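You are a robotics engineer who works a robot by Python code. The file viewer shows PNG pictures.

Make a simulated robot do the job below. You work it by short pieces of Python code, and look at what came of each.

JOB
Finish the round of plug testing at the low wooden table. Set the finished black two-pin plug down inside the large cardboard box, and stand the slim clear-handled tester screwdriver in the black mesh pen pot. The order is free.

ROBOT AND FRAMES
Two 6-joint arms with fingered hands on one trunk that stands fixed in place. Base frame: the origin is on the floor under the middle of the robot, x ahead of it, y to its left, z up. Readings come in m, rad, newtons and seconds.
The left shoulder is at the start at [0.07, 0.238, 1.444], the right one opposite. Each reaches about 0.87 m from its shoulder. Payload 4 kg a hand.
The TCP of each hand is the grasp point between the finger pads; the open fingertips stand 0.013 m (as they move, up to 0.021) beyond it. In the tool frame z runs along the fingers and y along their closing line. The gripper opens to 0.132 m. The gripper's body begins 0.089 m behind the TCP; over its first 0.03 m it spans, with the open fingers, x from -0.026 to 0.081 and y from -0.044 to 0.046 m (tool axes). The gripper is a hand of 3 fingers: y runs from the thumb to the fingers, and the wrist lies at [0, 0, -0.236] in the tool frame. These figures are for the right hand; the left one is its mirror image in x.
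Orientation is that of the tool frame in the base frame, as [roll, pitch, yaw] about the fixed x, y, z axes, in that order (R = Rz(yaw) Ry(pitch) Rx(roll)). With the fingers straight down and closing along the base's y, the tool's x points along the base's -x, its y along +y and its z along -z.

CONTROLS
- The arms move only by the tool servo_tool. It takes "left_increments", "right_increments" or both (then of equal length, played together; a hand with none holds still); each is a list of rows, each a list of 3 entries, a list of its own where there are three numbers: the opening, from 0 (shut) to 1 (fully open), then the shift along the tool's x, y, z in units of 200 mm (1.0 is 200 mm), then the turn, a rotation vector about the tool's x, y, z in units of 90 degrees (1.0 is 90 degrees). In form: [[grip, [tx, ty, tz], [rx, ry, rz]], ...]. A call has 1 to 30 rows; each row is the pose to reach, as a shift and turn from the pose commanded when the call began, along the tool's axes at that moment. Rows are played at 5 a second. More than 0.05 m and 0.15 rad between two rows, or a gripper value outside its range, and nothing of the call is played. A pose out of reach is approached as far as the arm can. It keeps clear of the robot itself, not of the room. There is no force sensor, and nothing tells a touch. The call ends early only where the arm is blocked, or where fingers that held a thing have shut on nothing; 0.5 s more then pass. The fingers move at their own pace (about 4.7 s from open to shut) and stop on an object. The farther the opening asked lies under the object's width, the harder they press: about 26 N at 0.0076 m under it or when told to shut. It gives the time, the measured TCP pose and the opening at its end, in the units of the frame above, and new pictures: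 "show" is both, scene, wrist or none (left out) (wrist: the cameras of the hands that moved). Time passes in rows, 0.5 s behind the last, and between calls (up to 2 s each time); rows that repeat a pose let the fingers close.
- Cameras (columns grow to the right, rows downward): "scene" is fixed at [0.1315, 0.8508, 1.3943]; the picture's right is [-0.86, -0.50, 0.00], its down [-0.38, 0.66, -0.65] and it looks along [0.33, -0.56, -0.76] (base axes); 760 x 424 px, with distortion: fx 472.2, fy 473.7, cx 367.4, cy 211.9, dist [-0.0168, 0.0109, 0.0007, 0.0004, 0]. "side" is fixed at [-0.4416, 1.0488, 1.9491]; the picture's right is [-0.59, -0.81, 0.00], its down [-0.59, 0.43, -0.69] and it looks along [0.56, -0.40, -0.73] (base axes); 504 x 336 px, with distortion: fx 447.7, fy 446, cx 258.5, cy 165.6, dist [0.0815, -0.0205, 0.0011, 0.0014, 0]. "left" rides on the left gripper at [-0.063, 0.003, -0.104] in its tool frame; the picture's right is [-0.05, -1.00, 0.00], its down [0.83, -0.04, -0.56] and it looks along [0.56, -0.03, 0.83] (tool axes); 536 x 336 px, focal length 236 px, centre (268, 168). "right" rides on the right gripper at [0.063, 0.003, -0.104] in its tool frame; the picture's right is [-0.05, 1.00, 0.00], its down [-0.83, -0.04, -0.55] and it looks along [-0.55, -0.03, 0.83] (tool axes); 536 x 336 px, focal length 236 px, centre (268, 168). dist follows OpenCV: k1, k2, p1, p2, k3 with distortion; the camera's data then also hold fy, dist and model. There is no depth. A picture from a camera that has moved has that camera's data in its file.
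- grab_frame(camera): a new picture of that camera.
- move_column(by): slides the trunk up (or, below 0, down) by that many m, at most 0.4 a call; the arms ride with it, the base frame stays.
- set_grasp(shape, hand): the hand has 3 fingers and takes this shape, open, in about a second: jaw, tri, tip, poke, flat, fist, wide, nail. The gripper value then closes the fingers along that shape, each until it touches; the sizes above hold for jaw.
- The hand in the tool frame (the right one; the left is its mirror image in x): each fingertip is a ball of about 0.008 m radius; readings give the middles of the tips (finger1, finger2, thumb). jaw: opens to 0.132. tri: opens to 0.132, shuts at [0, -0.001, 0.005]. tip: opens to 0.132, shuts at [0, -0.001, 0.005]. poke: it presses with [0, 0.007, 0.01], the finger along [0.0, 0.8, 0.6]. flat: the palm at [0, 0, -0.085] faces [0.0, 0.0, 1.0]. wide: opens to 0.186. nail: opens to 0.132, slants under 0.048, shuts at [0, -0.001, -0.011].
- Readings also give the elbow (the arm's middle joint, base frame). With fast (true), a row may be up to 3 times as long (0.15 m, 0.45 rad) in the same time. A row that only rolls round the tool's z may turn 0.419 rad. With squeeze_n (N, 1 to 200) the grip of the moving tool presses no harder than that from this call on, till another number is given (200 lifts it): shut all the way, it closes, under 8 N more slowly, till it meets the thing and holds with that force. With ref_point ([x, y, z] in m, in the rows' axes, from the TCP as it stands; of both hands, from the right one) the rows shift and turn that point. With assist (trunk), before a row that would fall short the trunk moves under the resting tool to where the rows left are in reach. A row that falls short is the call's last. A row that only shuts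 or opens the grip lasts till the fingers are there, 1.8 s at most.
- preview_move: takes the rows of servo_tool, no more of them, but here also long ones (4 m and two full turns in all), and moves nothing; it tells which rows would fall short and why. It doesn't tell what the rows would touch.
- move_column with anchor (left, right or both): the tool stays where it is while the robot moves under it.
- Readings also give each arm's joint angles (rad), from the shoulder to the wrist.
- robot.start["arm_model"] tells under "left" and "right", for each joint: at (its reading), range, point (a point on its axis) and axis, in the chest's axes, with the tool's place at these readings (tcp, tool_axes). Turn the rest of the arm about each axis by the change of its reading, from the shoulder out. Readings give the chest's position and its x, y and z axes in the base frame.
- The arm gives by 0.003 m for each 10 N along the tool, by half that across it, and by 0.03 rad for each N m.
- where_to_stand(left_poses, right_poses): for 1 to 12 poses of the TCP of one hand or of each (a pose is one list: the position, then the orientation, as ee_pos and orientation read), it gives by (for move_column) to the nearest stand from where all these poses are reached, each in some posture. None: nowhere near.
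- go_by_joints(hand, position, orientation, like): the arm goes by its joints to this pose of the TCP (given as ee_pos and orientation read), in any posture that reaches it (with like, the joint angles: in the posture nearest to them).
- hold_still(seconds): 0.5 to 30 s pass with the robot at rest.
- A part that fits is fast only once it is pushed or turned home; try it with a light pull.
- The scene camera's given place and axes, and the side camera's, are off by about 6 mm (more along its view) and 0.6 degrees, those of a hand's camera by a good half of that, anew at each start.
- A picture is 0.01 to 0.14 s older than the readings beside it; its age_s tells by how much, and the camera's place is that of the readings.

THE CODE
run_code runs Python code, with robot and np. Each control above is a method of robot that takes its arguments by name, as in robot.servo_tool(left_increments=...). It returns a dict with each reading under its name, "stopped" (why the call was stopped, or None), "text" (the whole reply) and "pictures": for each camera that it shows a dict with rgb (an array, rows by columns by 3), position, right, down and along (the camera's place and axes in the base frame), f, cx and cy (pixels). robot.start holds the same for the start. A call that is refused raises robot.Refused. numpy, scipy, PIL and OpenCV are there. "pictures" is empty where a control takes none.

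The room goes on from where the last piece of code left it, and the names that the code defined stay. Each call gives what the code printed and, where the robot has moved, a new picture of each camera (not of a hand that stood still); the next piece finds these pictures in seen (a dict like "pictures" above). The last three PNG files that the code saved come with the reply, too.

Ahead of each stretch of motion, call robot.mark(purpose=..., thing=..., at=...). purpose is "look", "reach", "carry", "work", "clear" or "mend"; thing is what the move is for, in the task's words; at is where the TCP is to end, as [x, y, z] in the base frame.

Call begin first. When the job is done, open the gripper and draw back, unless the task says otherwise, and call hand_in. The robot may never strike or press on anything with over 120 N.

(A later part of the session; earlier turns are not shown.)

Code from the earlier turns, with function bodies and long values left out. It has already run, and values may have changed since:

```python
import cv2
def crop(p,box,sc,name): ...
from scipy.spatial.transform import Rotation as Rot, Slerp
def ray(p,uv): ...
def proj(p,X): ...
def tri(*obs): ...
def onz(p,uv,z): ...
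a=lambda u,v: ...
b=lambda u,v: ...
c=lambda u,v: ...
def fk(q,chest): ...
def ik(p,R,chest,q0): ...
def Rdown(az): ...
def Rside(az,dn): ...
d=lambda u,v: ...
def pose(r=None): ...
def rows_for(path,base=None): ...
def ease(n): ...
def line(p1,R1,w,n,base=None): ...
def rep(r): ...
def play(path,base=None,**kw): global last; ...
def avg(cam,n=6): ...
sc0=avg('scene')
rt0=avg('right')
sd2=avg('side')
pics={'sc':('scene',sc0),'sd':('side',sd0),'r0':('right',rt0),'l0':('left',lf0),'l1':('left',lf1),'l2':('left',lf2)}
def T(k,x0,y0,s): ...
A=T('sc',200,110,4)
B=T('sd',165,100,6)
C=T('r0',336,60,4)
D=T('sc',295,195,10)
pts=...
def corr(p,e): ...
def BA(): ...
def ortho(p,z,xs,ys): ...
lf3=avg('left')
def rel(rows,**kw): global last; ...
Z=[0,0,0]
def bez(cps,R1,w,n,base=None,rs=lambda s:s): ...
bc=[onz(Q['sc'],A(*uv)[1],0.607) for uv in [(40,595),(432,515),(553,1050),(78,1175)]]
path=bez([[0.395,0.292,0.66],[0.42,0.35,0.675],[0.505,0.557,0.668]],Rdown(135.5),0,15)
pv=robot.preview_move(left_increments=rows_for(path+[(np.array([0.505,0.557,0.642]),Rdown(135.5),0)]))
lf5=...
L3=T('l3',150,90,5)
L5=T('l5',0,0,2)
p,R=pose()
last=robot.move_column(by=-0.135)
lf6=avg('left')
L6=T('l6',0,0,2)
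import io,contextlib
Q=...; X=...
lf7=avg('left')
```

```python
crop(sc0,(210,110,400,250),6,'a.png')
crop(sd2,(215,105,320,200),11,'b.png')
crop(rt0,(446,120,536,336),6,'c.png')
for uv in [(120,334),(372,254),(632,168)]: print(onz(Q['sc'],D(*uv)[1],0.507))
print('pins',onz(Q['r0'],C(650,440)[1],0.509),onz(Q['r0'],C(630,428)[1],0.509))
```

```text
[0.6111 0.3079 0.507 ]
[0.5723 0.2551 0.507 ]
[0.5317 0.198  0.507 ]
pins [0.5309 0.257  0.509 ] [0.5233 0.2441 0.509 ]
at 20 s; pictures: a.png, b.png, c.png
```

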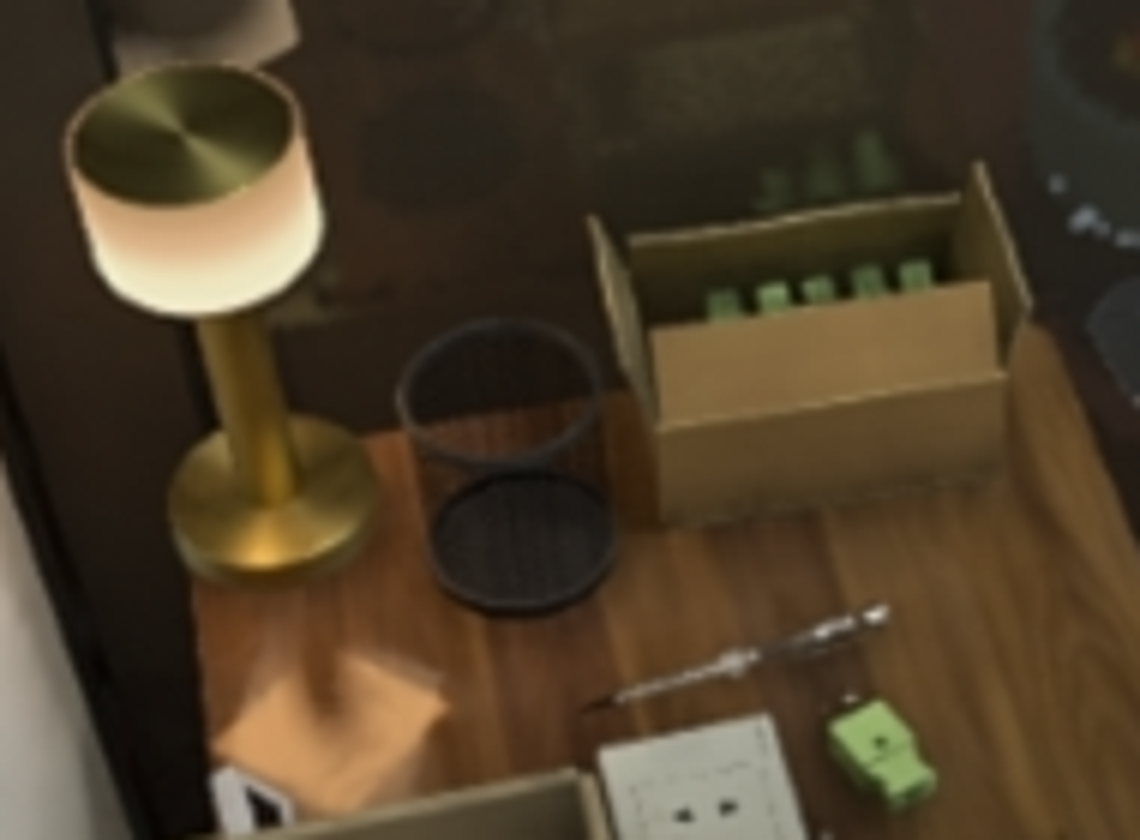

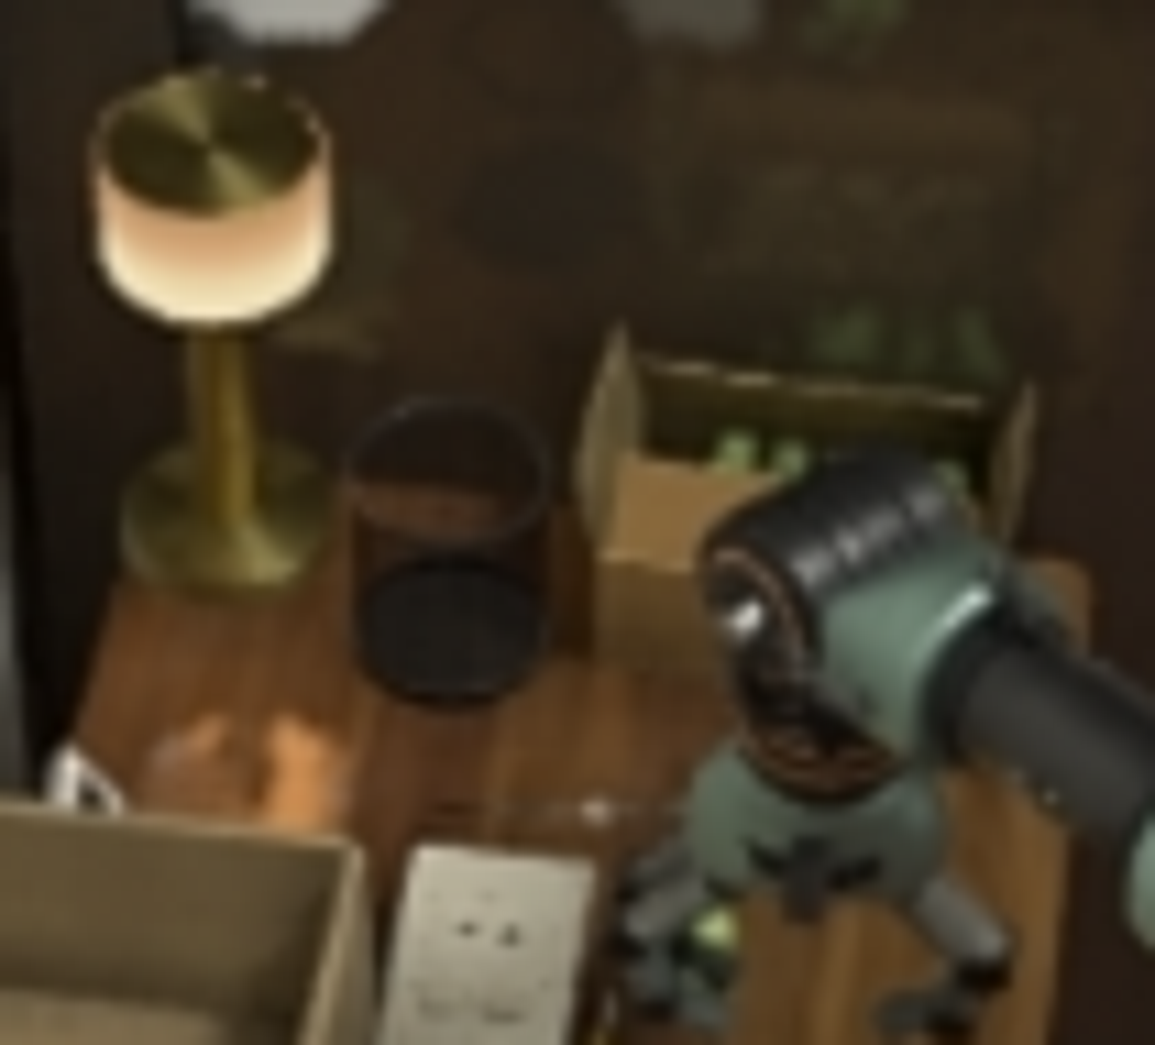

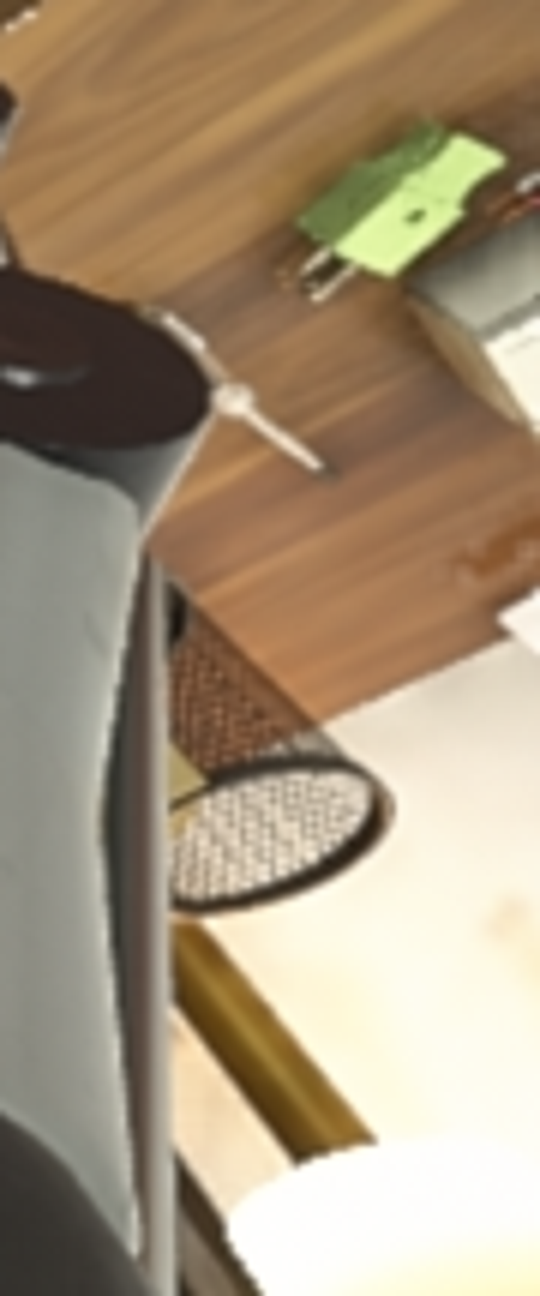

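```python
A6=T('sc',210,110,6);B11=T('sd',215,105,11)
def oz(o,z): return onz(Q[o[0]],o[1],z)
def tr(*os): return tri(*[(Q[k],uv) for k,uv in os])
Rs=Rdown(54.2);gs=np.array([0.548,0.2195,0.5])
def show(n,x): print(n,x,'tool',Rs.T@(x-gs))
show('sb bl',oz(A6(665,520),.501));show('sb br',oz(A6(1005,478),.501))
for z in (.55,.56,.57): show('sb tl',oz(A6(660,428),z));show('sb tr',oz(A6(1003,373),z))
show('flap l far',tr(A6(590,218),B11(618,322))[0]);show('flap r far',tr(A6(978,163),B11(1032,380))[0])
show('flap l near',oz(A6(617,365),.6));show('flap r near',oz(A6(1031,305),.6))
show('lamp base',oz(A6(272,492),.515));show('lamp top',tr(A6(184,134),B11(210,145))[0])
for z in(.71,.73,.75): show('lamp top',oz(A6(184,134),z));show('lamp edge',oz(A6(302,120),z))
show('pot b',oz(A6(523,540),.505));show('pot t',oz(A6(500,393),.598));show('pot edge',oz(A6(601,380),.598))
show('socket corner',oz(A6(768,715),.536))
p,R=pose()
def rs(s): 
    u=np.clip((s-0.27)/0.7,0,1);return u
up=(p+[0,0,0.0],R)
path=bez([p+[0,0,0.17],p+[0,0,0.18],[0.51,0.50,0.64],[0.545,0.30,0.655],[0.548,0.22,0.65],[0.548,0.2195,0.575]],Rs,0.036,24,rs=rs)
q=last['left_joint angles']
for pp,RR,w in path:
    q,e=ik(pp,RR,np.array(last['chest position']),q)
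    print(pp,round(np.degrees(np.arctan2(RR[1,0],RR[0,0]))),q,round(e,4))
print(robot.preview_move(left_increments=rows_for(path))['text'])
```

```text
sb bl [0.6448 0.1994 0.501 ] tool [ 0.0403  0.0902 -0.001 ]
sb br [0.5308 0.1016 0.501 ] tool [-0.1057  0.055  -0.001 ]
sb tl [0.6481 0.1926 0.55  ] tool [ 0.0367  0.0969 -0.05  ]
sb tr [0.5403 0.0891 0.55  ] tool [-0.1103  0.0701 -0.05  ]
sb tl [0.642  0.2003 0.56  ] tool [ 0.0394  0.0874 -0.06  ]
sb tr [0.5355 0.0981 0.56  ] tool [-0.1058  0.0609 -0.06  ]
sb tl [0.6359 0.2081 0.57  ] tool [ 0.0422  0.0779 -0.07  ]
sb tr [0.5306 0.107  0.57  ] tool [-0.1014  0.0517 -0.07  ]
flap l far [0.72   0.1361 0.5921] tool [ 0.0329  0.1883 -0.0921]
flap r far [0.589  0.0284 0.6013] tool [-0.131   0.1451 -0.1013]
flap l near [0.6526 0.2109 0.6   ] tool [ 0.0542  0.0899 -0.1   ]
flap r near [0.526  0.0932 0.6   ] tool [-0.1153  0.056  -0.1   ]
lamp base [0.7909 0.2833 0.515 ] tool [ 0.1938  0.1597 -0.015 ]
lamp top [0.7912 0.2826 0.7114] tool [ 0.1935  0.1604 -0.2114]
lamp top [0.7929 0.2813 0.71  ] tool [ 0.1934  0.1624 -0.21  ]
lamp edge [0.7598 0.2518 0.71  ] tool [ 0.1501  0.1529 -0.21  ]
lamp top [0.7737 0.2979 0.73  ] tool [ 0.1956  0.1372 -0.23  ]
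lamp edge [0.7415 0.2692 0.73  ] tool [ 0.1535  0.1279 -0.23  ]
lamp top [0.7545 0.3144 0.75  ] tool [ 0.1978  0.1119 -0.25  ]
lamp edge [0.7233 0.2866 0.75  ] tool [ 0.157   0.1029 -0.25  ]
pot b [0.6881 0.2433 0.505 ] tool [ 0.1013  0.0997 -0.005 ]
pot t [0.6851 0.2468 0.598 ] tool [ 0.1024  0.0952 -0.098 ]
pot edge [0.6545 0.2198 0.598 ] tool [ 0.0625  0.0862 -0.098 ]
socket corner [0.5314 0.2899 0.536 ] tool [ 0.0474 -0.0547 -0.036 ]
[0.5064 0.558  0.506 ] 135 [ 0.6109  0.5624  0.      0.564   0.4749 -1.2828  0.3021] 0.0
[0.5064 0.558  0.5124] 135 [ 0.5902  0.5705  0.      0.6145  0.4845 -1.3123  0.3175] 0.0
[0.5064 0.558  0.523 ] 135 [ 0.5632  0.5836  0.      0.6856  0.499  -1.3557  0.3396] 0.0
[0.5064 0.5579 0.5375] 135 [ 0.5354  0.6014  0.      0.7673  0.5175 -1.4083  0.366 ] 0.0
[0.5064 0.5578 0.5557] 135 [ 0.5104  0.6235  0.      0.8532  0.5395 -1.4673  0.3951] 0.0
[0.5065 0.5572 0.5773] 135 [ 0.4907  0.649   0.      0.9396  0.5645 -1.5309  0.4264] 0.0
[0.5067 0.5553 0.6019] 135 [ 0.4769  0.6763  0.      1.026   0.5917 -1.5986  0.4609] 0.0
[0.5073 0.5489 0.6284] 135 [ 0.4675  0.6995  0.      1.1177  0.6178 -1.6715  0.5041] 0.0
[0.5097 0.5291 0.649 ] 131 [ 0.4561  0.6961  0.      1.2208  0.6262 -1.7438  0.4881] 0.0
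[0.5136 0.4991 0.6554] 124 [ 0.4439  0.6548  0.      1.3062  0.6016 -1.7951  0.4239] 0.0
[0.5178 0.4672 0.6559] 116 [ 0.4369  0.595   0.      1.3706  0.5563 -1.835   0.3426] 0.0
[0.5221 0.4348 0.6543] 109 [ 0.4348  0.5239  0.      1.4197  0.497  -1.8698  0.2476] 0.0
[0.5265 0.4025 0.652 ] 101 [ 0.4363  0.4456  0.      1.4555  0.4277 -1.8994  0.1422] 0.0
[0.5307 0.3707 0.6491] 94 [ 0.44    0.3635  0.      1.4789  0.3519 -1.9221  0.0301] 0.0
[0.5347 0.3401 0.6457] 86 [ 0.4445  0.2812  0.      1.4906  0.2737 -1.9362 -0.0842] 0.0
[0.5383 0.3112 0.6414] 80 [ 0.4488  0.2021  0.      1.4913  0.1971 -1.9403 -0.1961] 0.0
[0.5416 0.2847 0.636 ] 73 [ 0.4519  0.1293  0.      1.4819  0.1262 -1.9338 -0.3013] 0.0
[0.5442 0.2613 0.6288] 68 [ 0.4532  0.066   0.      1.4633  0.0647 -1.9165 -0.3961] 0.0
[0.5462 0.2421 0.619 ] 63 [ 0.4517  0.0156  0.      1.4362  0.0162 -1.8881 -0.4781] 0.0
[0.5474 0.2289 0.6066] 58 [ 0.4475 -0.0176  0.      1.4028 -0.0153 -1.8508 -0.5465] 0.0
[0.5478 0.2223 0.5938] 55 [ 0.4424 -0.0333  0.      1.3691 -0.03   -1.8123 -0.6013] 0.0
[0.548  0.22   0.5835] 54 [ 0.4384 -0.0381  0.      1.3422 -0.0343 -1.7816 -0.6157] 0.0
[0.548  0.2195 0.5771] 54 [ 0.4361 -0.0388  0.      1.3253 -0.0348 -1.7625 -0.6149] 0.0
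[0.548  0.2195 0.575 ] 54 [ 0.4355 -0.0388  0.      1.3195 -0.0348 -1.756  -0.6147] 0.0
every row is in reach
left fingertips at the last pose, as now bent (base frame): [[0.555, 0.199, 0.585], [0.569, 0.218, 0.585], [0.532, 0.23, 0.586]]
at 20 s; pictures: scene, side
```

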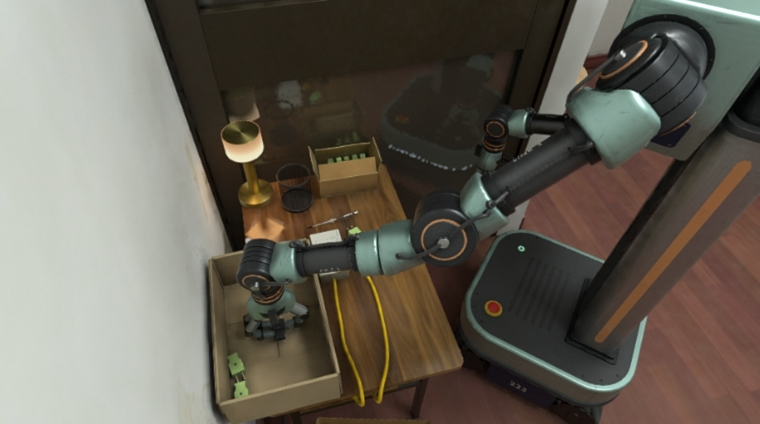

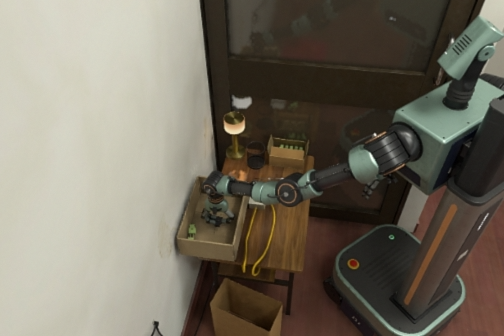

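```python
robot.mark(purpose='clear',thing='black two-pin plug',at=[0.506,0.558,0.504])
rel([(0.036,Z,Z)])
if last['left_grip_width']>0.032:
    p,R=pose()
    path=bez([p+[0,0,0.17],p+[0,0,0.18],[0.51,0.50,0.64],[0.545,0.30,0.655],[0.545,0.216,0.65],[0.545,0.2155,0.575]],Rs,0.036,24,rs=rs)
    path=[(pp,RR,0.036 if i<8 else 0.024) for i,(pp,RR,w) in enumerate(path)]
    robot.mark(purpose='reach',thing='tester screwdriver',at=[0.545,0.2155,0.499])
    play(path)
    lf8=avg('left');sc8=avg('scene');st8=last;crop(lf8,(0,0,536,336),2,'a.png');crop(lf8,(200,60,420,240),6,'b.png')
```

```text
stopped None
t 22.0
left_ee_pos [0.5059, 0.5562, 0.5021]
left_orientation [3.136, 0.004, 2.362]
left_grip_width 0.0362
left_fingertips [[-0.0118, 0.0259, -0.0114], [0.0119, 0.0257, -0.0111], [-0.0005, -0.0266, -0.0124]]
left_joint angles [0.595, 0.56, 0.0, 0.592, 0.476, -1.29, 0.314]
right_ee_pos [0.3198, -0.1745, 0.3882]
chest position [0.0016, -0.0001, 1.0595]
stopped None
t 27.1
left_ee_pos [0.5473, 0.2151, 0.5753]
left_orientation [-3.139, 0.001, 0.948]
left_grip_width 0.0236
left_fingertips [[-0.0121, 0.0201, -0.011], [0.0119, 0.0196, -0.0103], [-0.0003, -0.0211, -0.0111]]
left_joint angles [0.429, -0.054, 0.0, 1.337, -0.052, -1.768, -0.611]
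right_ee_pos [0.3198, -0.1749, 0.388]
chest position [0.0021, 0.0005, 1.0588]
at 27 s; pictures: scene, left, side, a.png, b.png
```

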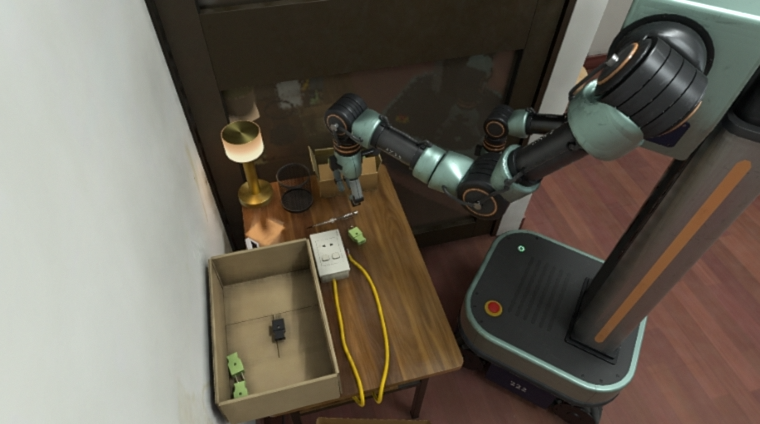

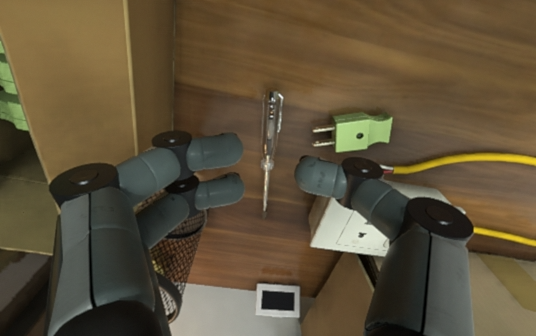

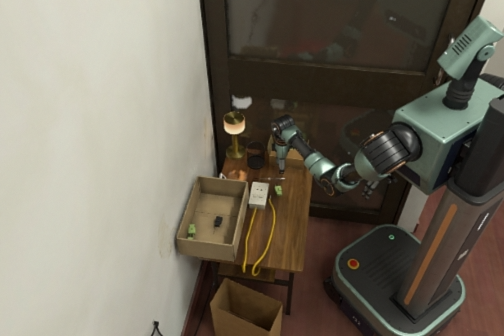

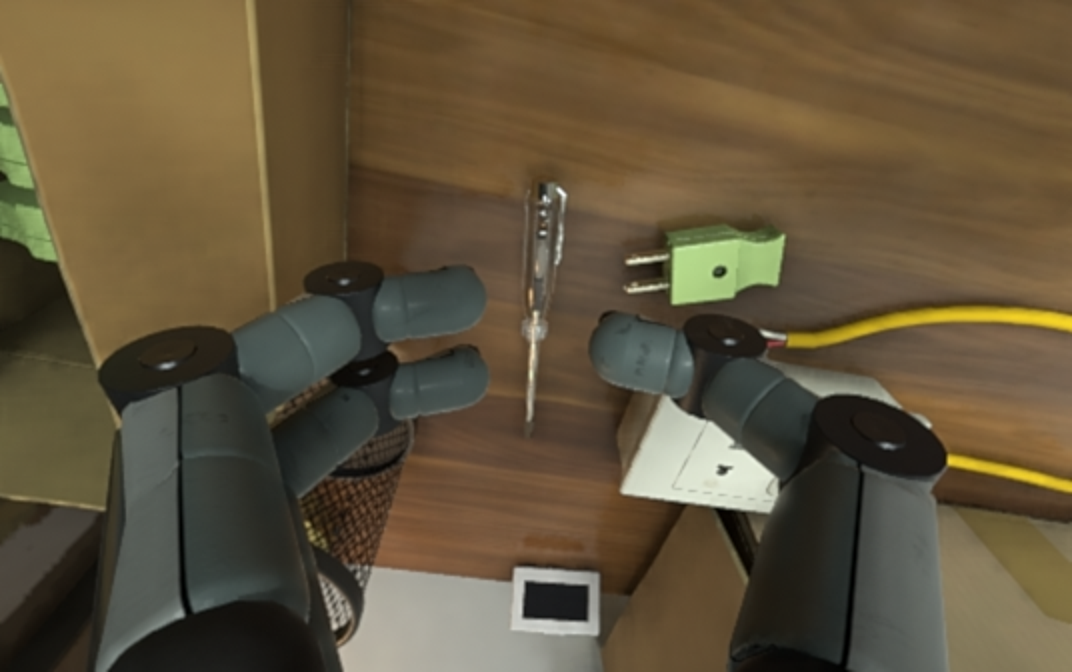

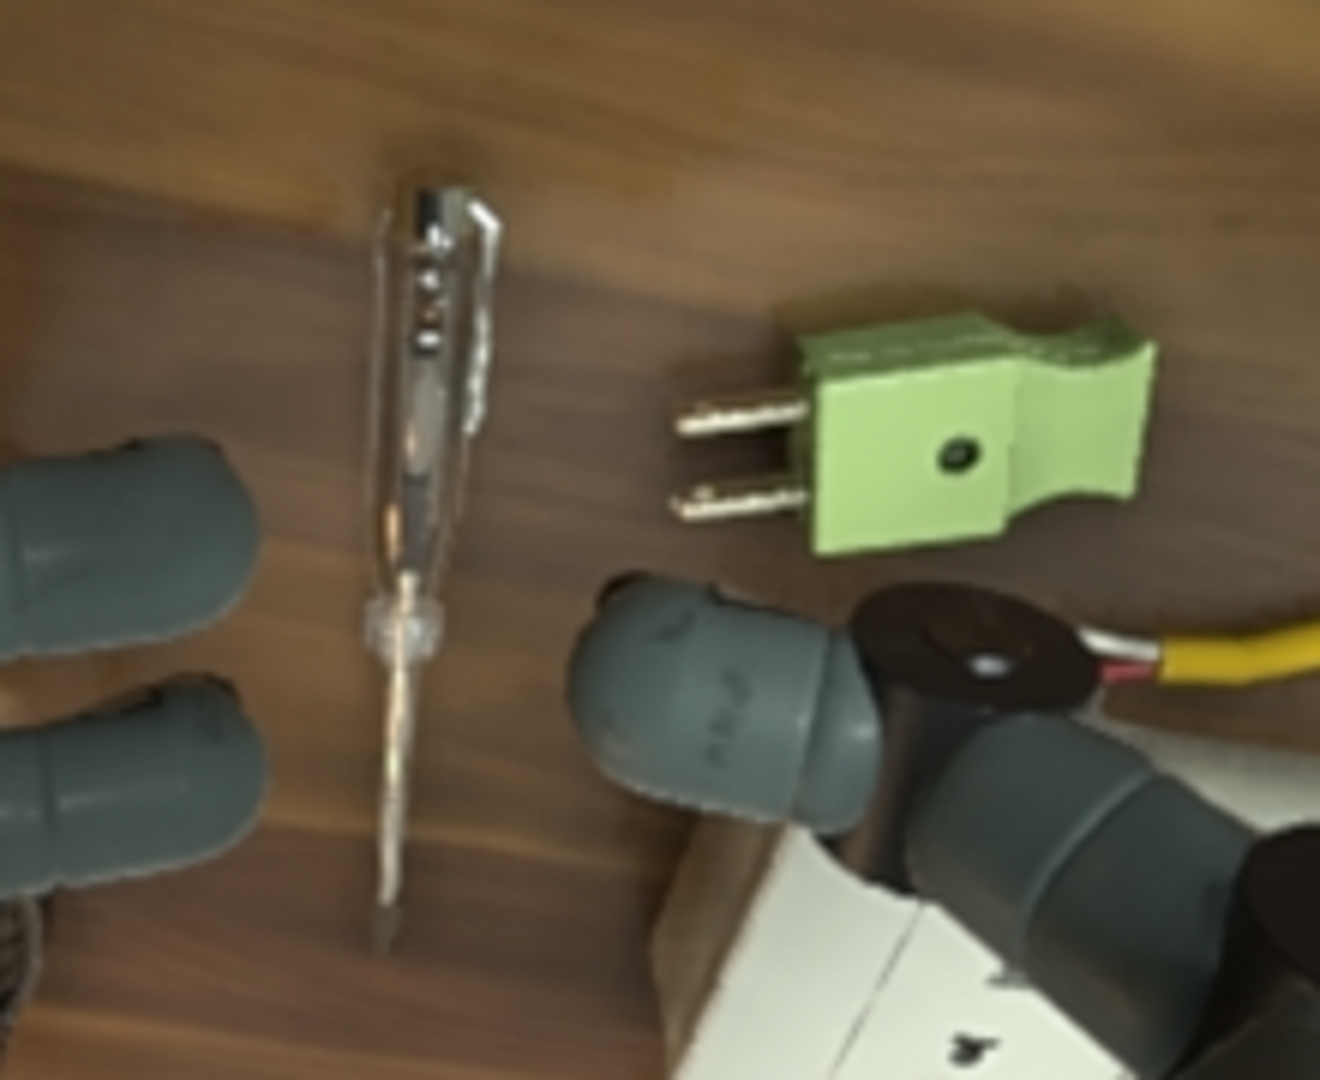

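```python
pics['l8']=('left',lf8);L8=T('l8',200,60,6);L8b=T('l8',0,0,2);C6=T('r0',446,120,6)
pts['gscrew']=[D(617,385),C6(416,216),L8(957,453)]
pts['collar'].append(L8(405,628));pts['tip']=[D(120,334),C6(340,481),L8(383,952)]
pts['end']=[L8(441,190),D(632,168)]
pts['yel'].append(L8(1162,661));pts['g1'].append(L8(1135,499));pts['g2'].append(L8(1157,343));pts['h1'].append(L8b(724,470))
pts['gfl']=[L8(814,556),D(531,360),C6(394,277)];pts['gfr']=[L8(816,381),D(615,315),C6(335,250)]
pts['sfl']=[L8b(621,492),D(148,400),B(526,491)]
pts['gp1']=[L8(673,513),C6(312,300)];pts['gp2']=[L8(676,428),C6(281,283)]
E,Q,X=BA()
p,R=pose();gs=np.array([p[0],p[1],0.501]);Rs=R
for n,uv,z in [('end',(441,192),.508),('collar',(405,628),.507),('tip',(383,952),.506),('hl',(372,300),.508),('hr',(478,300),.508),('hl2',(367,480),.508),('hr2',(462,480),.508),('clip0',(500,222),.508),('clip1',(478,435),.508),('coll l',(365,625),.507),('coll r',(445,628),.507),('gp1',(673,513),.51),('gp2',(676,428),.51),('gp2base',(805,411),.51),('gfr',(816,381),.516)]:
    show(n,oz(L8(*uv),z))
for uv in [(350,0),(346,250)]: show('sb bottom',oz(L8b(*uv),.501))
for uv in [(250,0),(273,305)]: show('sb top',oz(L8b(*uv),.559))
```

```text
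[[ 0.0025 -0.0006 -0.0162  0.0028  0.0032 -0.0105]
 [-0.0016 -0.0013 -0.0035 -0.0005  0.0025 -0.0007]
 [ 0.0007 -0.0003 -0.0019  0.0047 -0.0056  0.0024]
 [-0.0005 -0.0003 -0.0034 -0.0005  0.0006 -0.0001]]
screw [0.3948 0.2909 0.5152] [0.0008 0.0008 0.0018] [0.3, 0.2, 0.3, 0.2]
pfl [0.4153 0.2874 0.5155] [0.0007 0.0008 0.0018] [0.1, 0.2, 0.4, 0.2]
pfr [0.3986 0.2702 0.5158] [0.0008 0.0007 0.0019] [0.1, 0.1, 0.1, 0.1]
pbl [0.3853 0.3151 0.5134] [0.0008 0.0009 0.0017] [0.2, 0.1, 0.3, 0.3]
pbr [0.3708 0.3    0.5137] [0.0009 0.0008 0.0017] [0.1, 0.3, 0.7, 0.3]
pin1 [0.423  0.2716 0.5078] [0.0009 0.001  0.0036] [0.4, 0.4, 0.2]
pin2 [0.4149 0.2621 0.5118] [0.001  0.0008 0.0033] [0.0, 0.0, 0.0]
h1 [0.5322 0.3477 0.5354] [0.0008 0.0011 0.0016] [0.2, 0.0, 0.2, 0.1, 0.2]
h2 [0.5204 0.3356 0.5358] [0.0008 0.001  0.0017] [0.1, 0.0, 0.1, 0.3]
snl [0.4954 0.4193 0.5346] [0.0008 0.0012 0.0016] [0.3, 0.3, 0.7, 0.6]
snr [0.4476 0.3696 0.5341] [0.001  0.0011 0.0023] [0.2, 0.4, 0.2]
yel [0.4814 0.3205 0.5049] [0.0007 0.001  0.0017] [0.3, 0.1, 0.8, 0.1, 0.1]
g1 [0.4782 0.285  0.5135] [0.0006 0.0009 0.0018] [0.1, 0.2, 0.3, 0.3]
g2 [0.4688 0.2648 0.5126] [0.0006 0.0008 0.0019] [0.2, 0.6, 0.5, 0.6]
estop [0.1477 0.1174 0.2561] [0.0015 0.0016 0.0031] [0.7, 0.3, 0.1, 0.4, 0.4]
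led [ 0.1463 -0.1184  0.2542] [0.0018 0.0053 0.0067] [0.4, 0.5, 0.6]
bfr [0.5396 0.3918 0.6077] [0.001  0.0012 0.0021] [0.2, 0.4, 0.1]
seam [0.5378 0.5353 0.5027] [0.0009 0.001  0.0022] [0.6, 0.4, 0.3, 0.1, 0.3]
gbox [0.5266 0.6634 0.5219] [0.0015 0.0016 0.0023] [0.0, 0.1, 0.2]
gscrew [0.4957 0.2644 0.5152] [0.0007 0.0011 0.0019] [0.1, 0.1, 0.1]
collar [0.5736 0.2538 0.5043] [0.0011 0.0011 0.0021] [0.1, 0.1, 0.4, 0.3]
tip [0.6126 0.3071 0.5052] [0.0013 0.0014 0.002 ] [0.1, 0.2, 0.1]
potb [0.6916 0.2407 0.5003] [0.0113 0.0111 0.017 ] [0.0, 0.1]
pott [0.6864 0.245  0.594 ] [0.0017 0.0015 0.0021] [0.4, 0.8, 0.7]
lamp [0.7961 0.2791 0.7064] [0.0157 0.0127 0.0164] [0.1, 0.3]
bfl [0.6881 0.5338 0.5979] [0.0183 0.0101 0.0252] [0.0, 0.0]
bnr [0.325  0.6024 0.6083] [0.0014 0.0012 0.0018] [0.3, 0.4, 0.1]
bnl [0.4665 0.7479 0.6068] [0.0013 0.0017 0.0019] [0.3, 0.2, 0.3]
seamL [0.6067 0.6045 0.5032] [0.0011 0.0014 0.0023] [0.7, 0.2, 0.3]
seamR [0.4712 0.4662 0.5067] [0.0018 0.0013 0.0035] [0.1, 0.3]
end [0.5339 0.2013 0.5099] [0.0009 0.001  0.0028] [0.3, 1.3]
gfl [0.5173 0.2685 0.5154] [0.0008 0.0011 0.002 ] [0.2, 0.2, 0.3]
gfr [0.5068 0.2457 0.515 ] [0.0007 0.001  0.002 ] [0.2, 0.4, 0.3]
sfl [0.5791 0.3378 0.5338] [0.0011 0.0014 0.0018] [0.1, 0.2, 0.2]
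gp1 [0.531  0.2564 0.5079] [0.0009 0.0017 0.0028] [0.0, 0.1]
gp2 [0.5251 0.2463 0.5057] [0.0008 0.0015 0.0027] [0.1, 0.2]
end [0.5344 0.2021 0.508 ] tool [-0.0181 -0.0029 -0.007 ]
collar [0.5725 0.2525 0.507 ] tool [ 0.045  -0.0014 -0.006 ]
tip [0.6122 0.3065 0.506 ] tool [ 0.1121 -0.0006 -0.0051]
hl [0.5488 0.2087 0.508 ] tool [-0.0043  0.005  -0.007 ]
hr [0.5377 0.2159 0.508 ] tool [-0.0049 -0.0083 -0.007 ]
hl2 [0.5634 0.2292 0.508 ] tool [ 0.0208  0.0049 -0.007 ]
hr2 [0.5526 0.2362 0.508 ] tool [ 0.0203 -0.008  -0.007 ]
clip0 [0.5303 0.209  0.508 ] tool [-0.0148 -0.0103 -0.007 ]
clip1 [0.5473 0.2317 0.508 ] tool [ 0.0135 -0.0097 -0.007 ]
coll l [0.5771 0.2489 0.507 ] tool [ 0.0448  0.0045 -0.0061]
coll r [0.5676 0.2557 0.507 ] tool [ 0.0448 -0.0072 -0.006 ]
gp1 [0.5307 0.2552 0.51  ] tool [ 0.0229 -0.0369 -0.0089]
gp2 [0.5247 0.2442 0.51  ] tool [ 0.0104 -0.0354 -0.0089]
gp2base [0.5095 0.2512 0.51  ] tool [ 0.0073 -0.0518 -0.0089]
gfr [0.5067 0.245  0.516 ] tool [ 0.0006 -0.0504 -0.0149]
sb bottom [0.5564 0.1228 0.501 ] tool [-0.0697  0.0612 -0.0001]
sb bottom [0.6181 0.1816 0.501 ] tool [ 0.0141  0.0771 -0.0002]
sb top [0.5595 0.1232 0.559 ] tool [-0.0676  0.0634 -0.0581]
sb top [0.6145 0.1752 0.559 ] tool [ 0.0067  0.0778 -0.0582]
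at 27 s; pictures: none, as the robot has not moved
```

```python
g=np.array([0.5470,0.2158,0.4975])
robot.mark(purpose='reach',thing='tester screwdriver',at=g.tolist())
play(line(g,Rdown(53.9),0.024,9))
lf9=avg('left');sc9=avg('scene');st9=last;crop(lf9,(180,90,420,270),5,'a.png');crop(sc9,(295,165,415,265),9,'b.png')
```

```text
stopped None
t 29.3
left_ee_pos [0.5458, 0.2158, 0.4971]
left_orientation [-3.136, 0.002, 0.938]
left_grip_width 0.0236
left_fingertips [[-0.0121, 0.0201, -0.011], [0.0119, 0.0196, -0.0103], [-0.0003, -0.0211, -0.0111]]
left_joint angles [0.436, -0.045, 0.0, 1.08, -0.042, -1.52, -0.609]
right_ee_pos [0.3198, -0.1749, 0.388]
chest position [0.002, 0.0004, 1.0588]
at 29 s; pictures: scene, left, side, a.png, b.png
```

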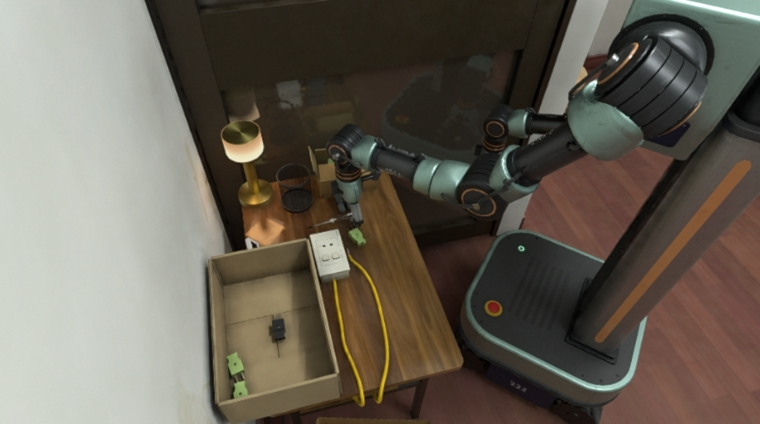

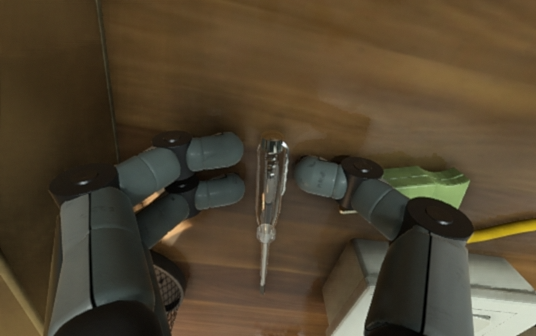

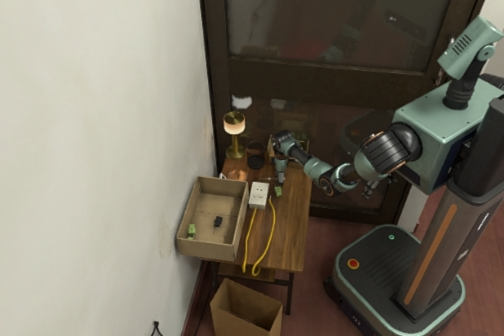

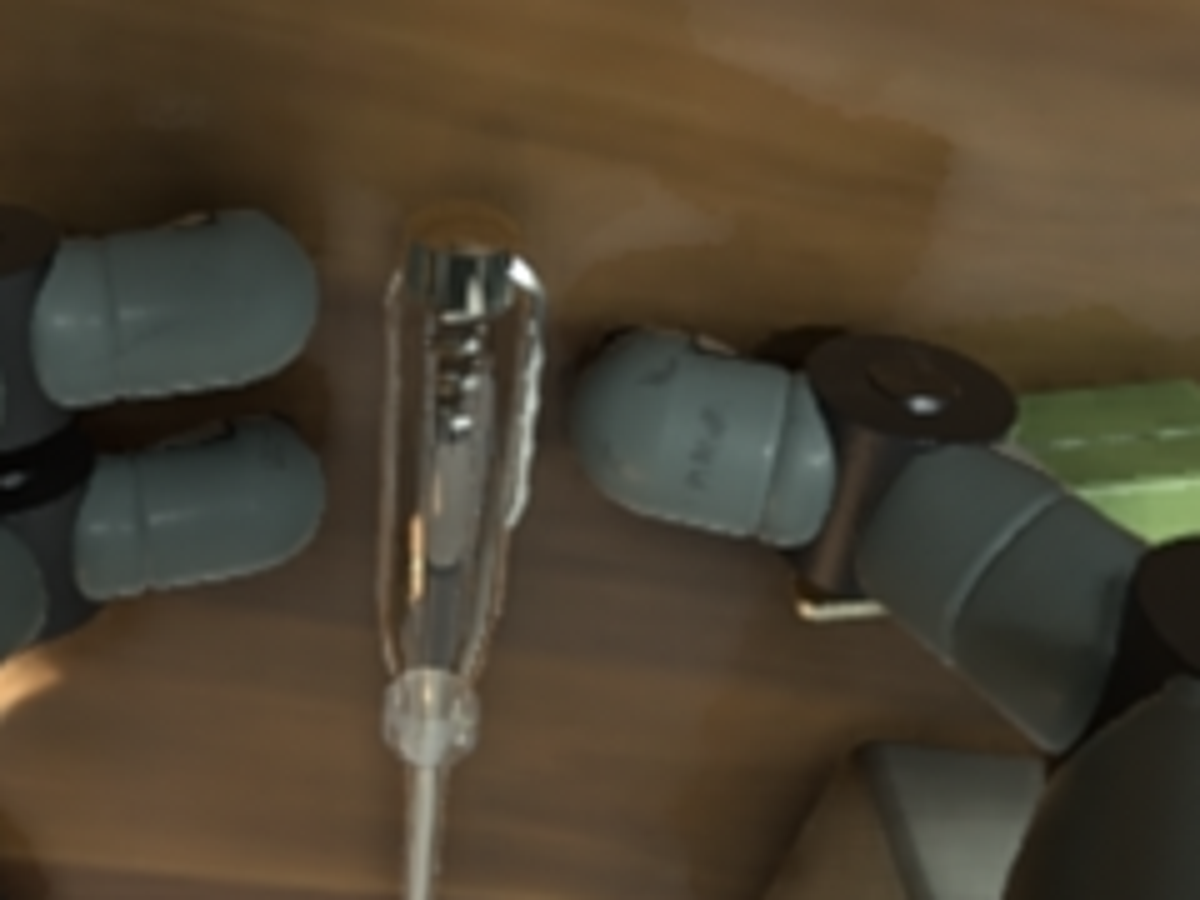

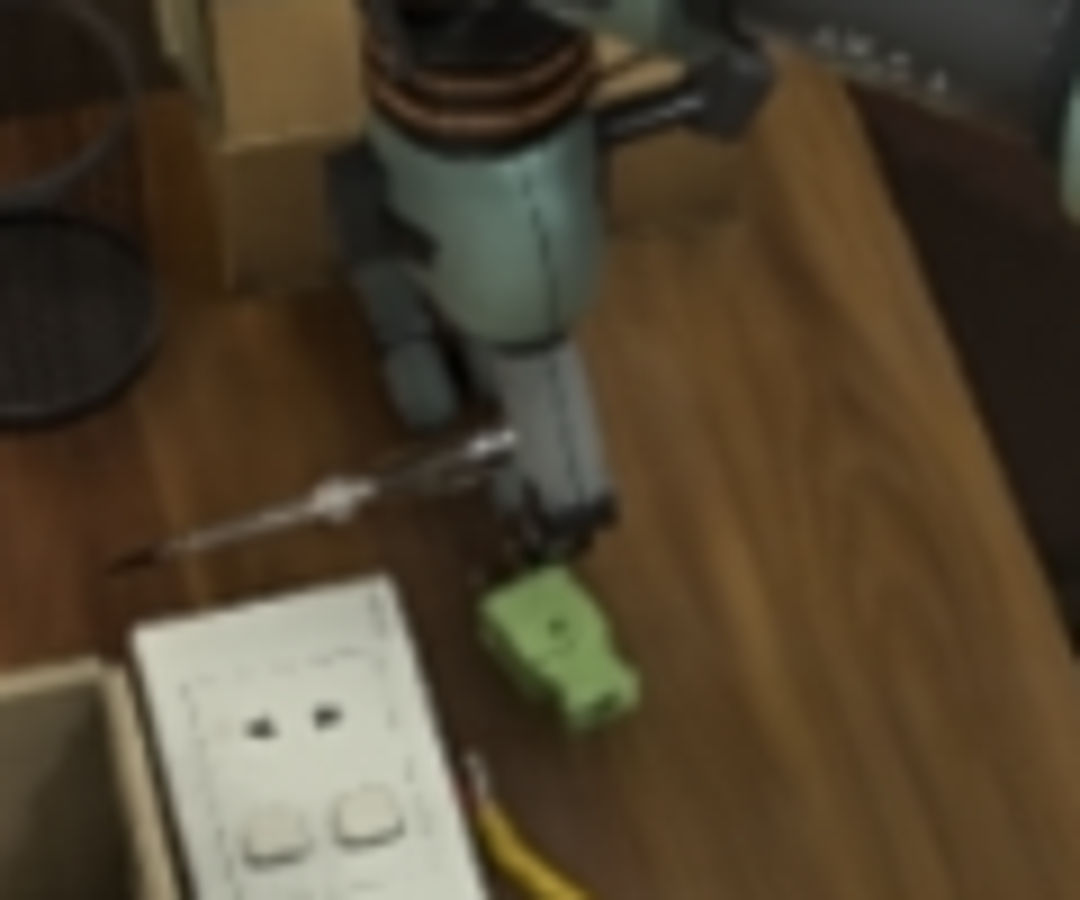

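```python
pics['l9']=('left',lf9);L9=T('l9',180,90,5)
pts['collar'].append(L9(431,718));pts['tip'].append(('l9',(262.5,292.5)))
pts['sfr']=[L9(1045,765),D(433,340),B(623,498)]
pts['sbl']=[('l9',(321.5,290)),L8b(617,435)]
pts['bead']=[L9(459,423),L8(427,341)]
with contextlib.redirect_stdout(io.StringIO()): E,Q,X=BA()
p,R=pose();gs=p;Rs=R
for n in ['collar','tip','bead','sfr','sbl','yel']: show(n,X[n])
for z in (.496,.499,.502): print(z,oz(L9(862,745),z))
# texture match between the two hand pictures
for (x0,x1,y0,y1) in [(0.46,0.52,0.13,0.22),(0.53,0.58,0.14,0.175),(0.43,0.49,0.17,0.235),(0.625,0.66,0.27,0.33)]:
    xs=np.arange(x0,x1,0.0005);ys=np.arange(y0,y1,0.0005);out=[]
    for z in np.arange(0.490,0.511,0.001):
        I=[cv2.cvtColor(ortho(Q[k],z,xs,ys),cv2.COLOR_RGB2GRAY).astype(np.float32) for k in('l8','l9')]
        I=[cv2.GaussianBlur(i,(0,0),1.5)-cv2.GaussianBlur(i,(0,0),8) for i in I]
        out.append((np.corrcoef(I[0].ravel(),I[1].ravel())[0,1],z))
    print(max(out))
for uv in [(381,480),(518,480),(385,718),(479,718),(462,228)]: show('h',oz(L9(*uv),0.5065))
```

```text
collar [0.5733 0.2537 0.5049] tool [ 0.0468 -0.0003 -0.0079]
tip [0.6124 0.3074 0.5044] tool [ 0.1132 -0.0005 -0.0075]
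bead [0.5453 0.2163 0.5104] tool [ 0.     -0.0008 -0.0133]
sfr [0.5142 0.2728 0.5258] tool [ 0.0273 -0.0593 -0.0284]
sbl [0.5751 0.3342 0.5013] tool [ 0.1128 -0.0464 -0.0042]
yel [0.4813 0.3207 0.5045] tool [ 0.0464 -0.1141 -0.0068]
0.496 [0.534  0.2986 0.496 ]
0.499 [0.5334 0.2948 0.499 ]
0.502 [0.5328 0.2909 0.502 ]
(np.float64(-0.17214951293672315), np.float64(0.511))
(np.float64(0.2734448000122254), np.float64(0.506))
(np.float64(-0.09281754747121727), np.float64(0.511))
(np.float64(0.5171251889963765), np.float64(0.499))
h [0.5571 0.2202 0.5065] tool [ 0.0102  0.0065 -0.0095]
h [0.5455 0.2278 0.5065] tool [ 0.0095 -0.0074 -0.0094]
h [0.577  0.2495 0.5065] tool [ 0.0456  0.0052 -0.0095]
h [0.5677 0.2556 0.5065] tool [ 0.045  -0.0059 -0.0095]
h [0.535  0.2011 0.5065] tool [-0.0183 -0.     -0.0094]
at 29 s; pictures: none, as the robot has not moved
```

```python
rel([(0.024,[0,0,0.0012],Z),(0,[0,0,0.0012],Z)],squeeze_n=6)
lf10=avg('left');st10=last;crop(lf10,(180,90,420,300),5,'a.png')
```

```text
stopped None
t 30.9
left_ee_pos [0.5461, 0.2159, 0.498]
left_orientation [-3.138, 0.002, 0.938]
left_grip_width 0.0102
left_fingertips [[-0.0123, 0.0114, -0.0108], [0.0124, 0.0117, -0.0104], [-0.0003, -0.015, -0.0124]]
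left_joint angles [0.436, -0.044, 0.0, 1.077, -0.04, -1.517, -0.611]
right_ee_pos [0.3199, -0.1749, 0.3881]
chest position [0.0018, 0.0004, 1.0588]
at 31 s; pictures: scene, left, side, a.png
```

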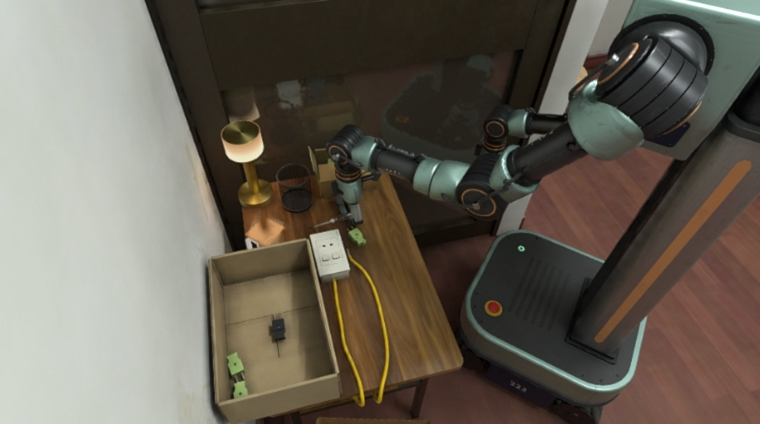

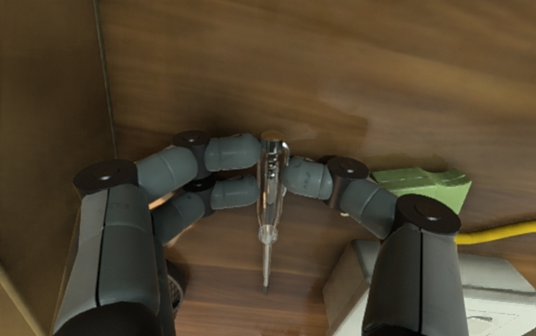

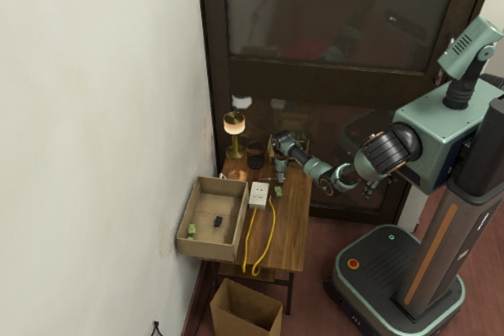

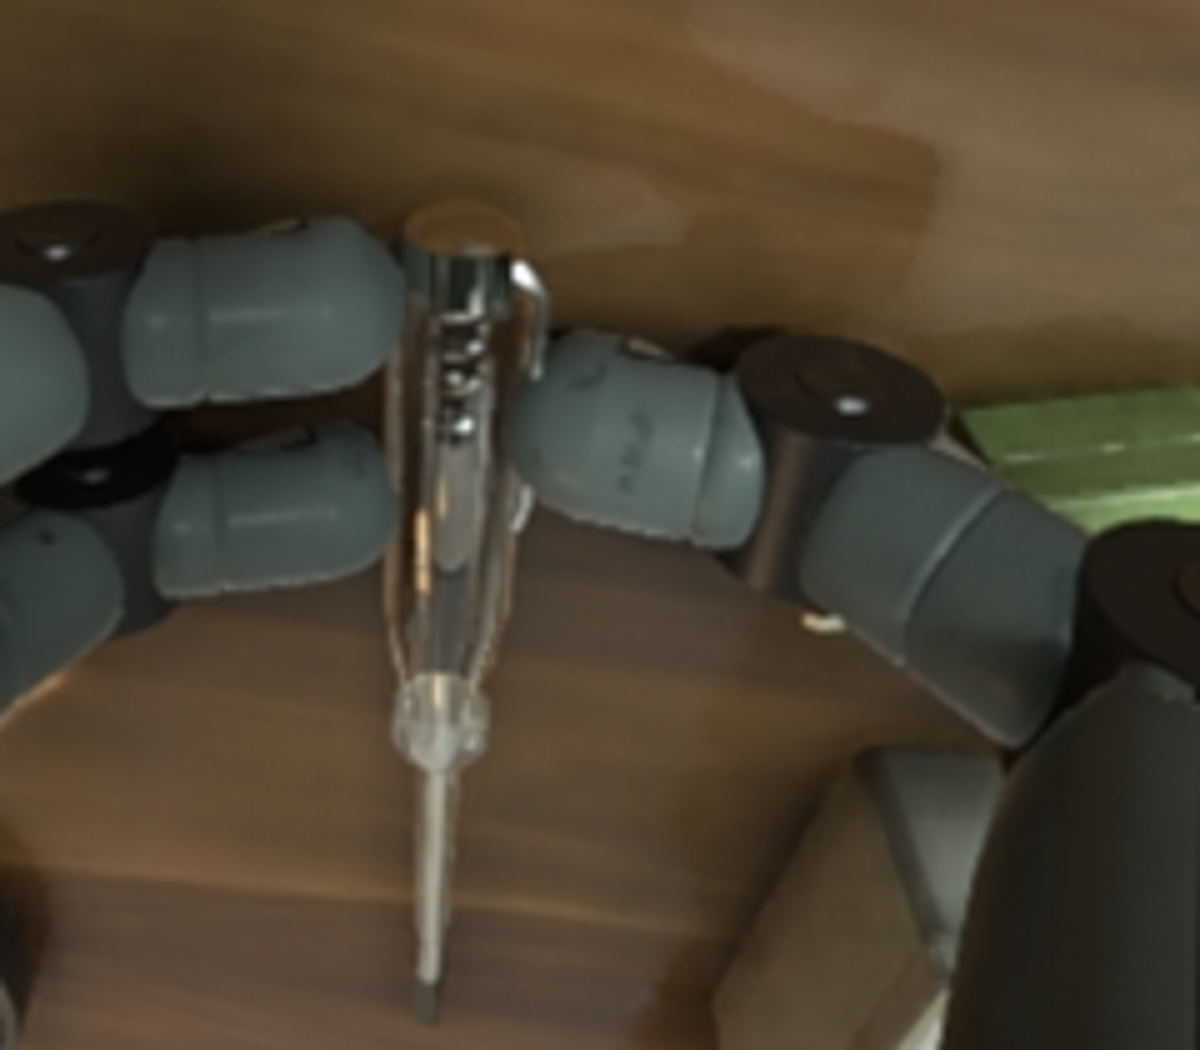

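```python
robot.mark(purpose='carry',thing='tester screwdriver',at=[0.546,0.216,0.545])
rel([(0,[0,0,-z],Z) for z in (0.005,0.013,0.021,0.029,0.038,0.048)])
lf11=avg('left');sc11=avg('scene');sd11=avg('side');st11=last;crop(lf11,(180,90,420,300),5,'a.png');crop(sc11,(265,150,395,250),9,'b.png');crop(lf11,(100,180,300,336),5,'c.png')
```

```text
stopped None
t 32.6
left_ee_pos [0.5461, 0.2174, 0.5447]
left_orientation [-3.138, 0.002, 0.938]
left_grip_width 0.0099
left_fingertips [[-0.0123, 0.0114, -0.0108], [0.0124, 0.0117, -0.0104], [-0.0003, -0.015, -0.0124]]
left_joint angles [0.422, -0.047, 0.0, 1.25, -0.044, -1.676, -0.618]
right_ee_pos [0.3198, -0.1748, 0.388]
chest position [0.002, 0.0005, 1.0588]
at 33 s; pictures: scene, left, side, a.png, b.png, c.png
```

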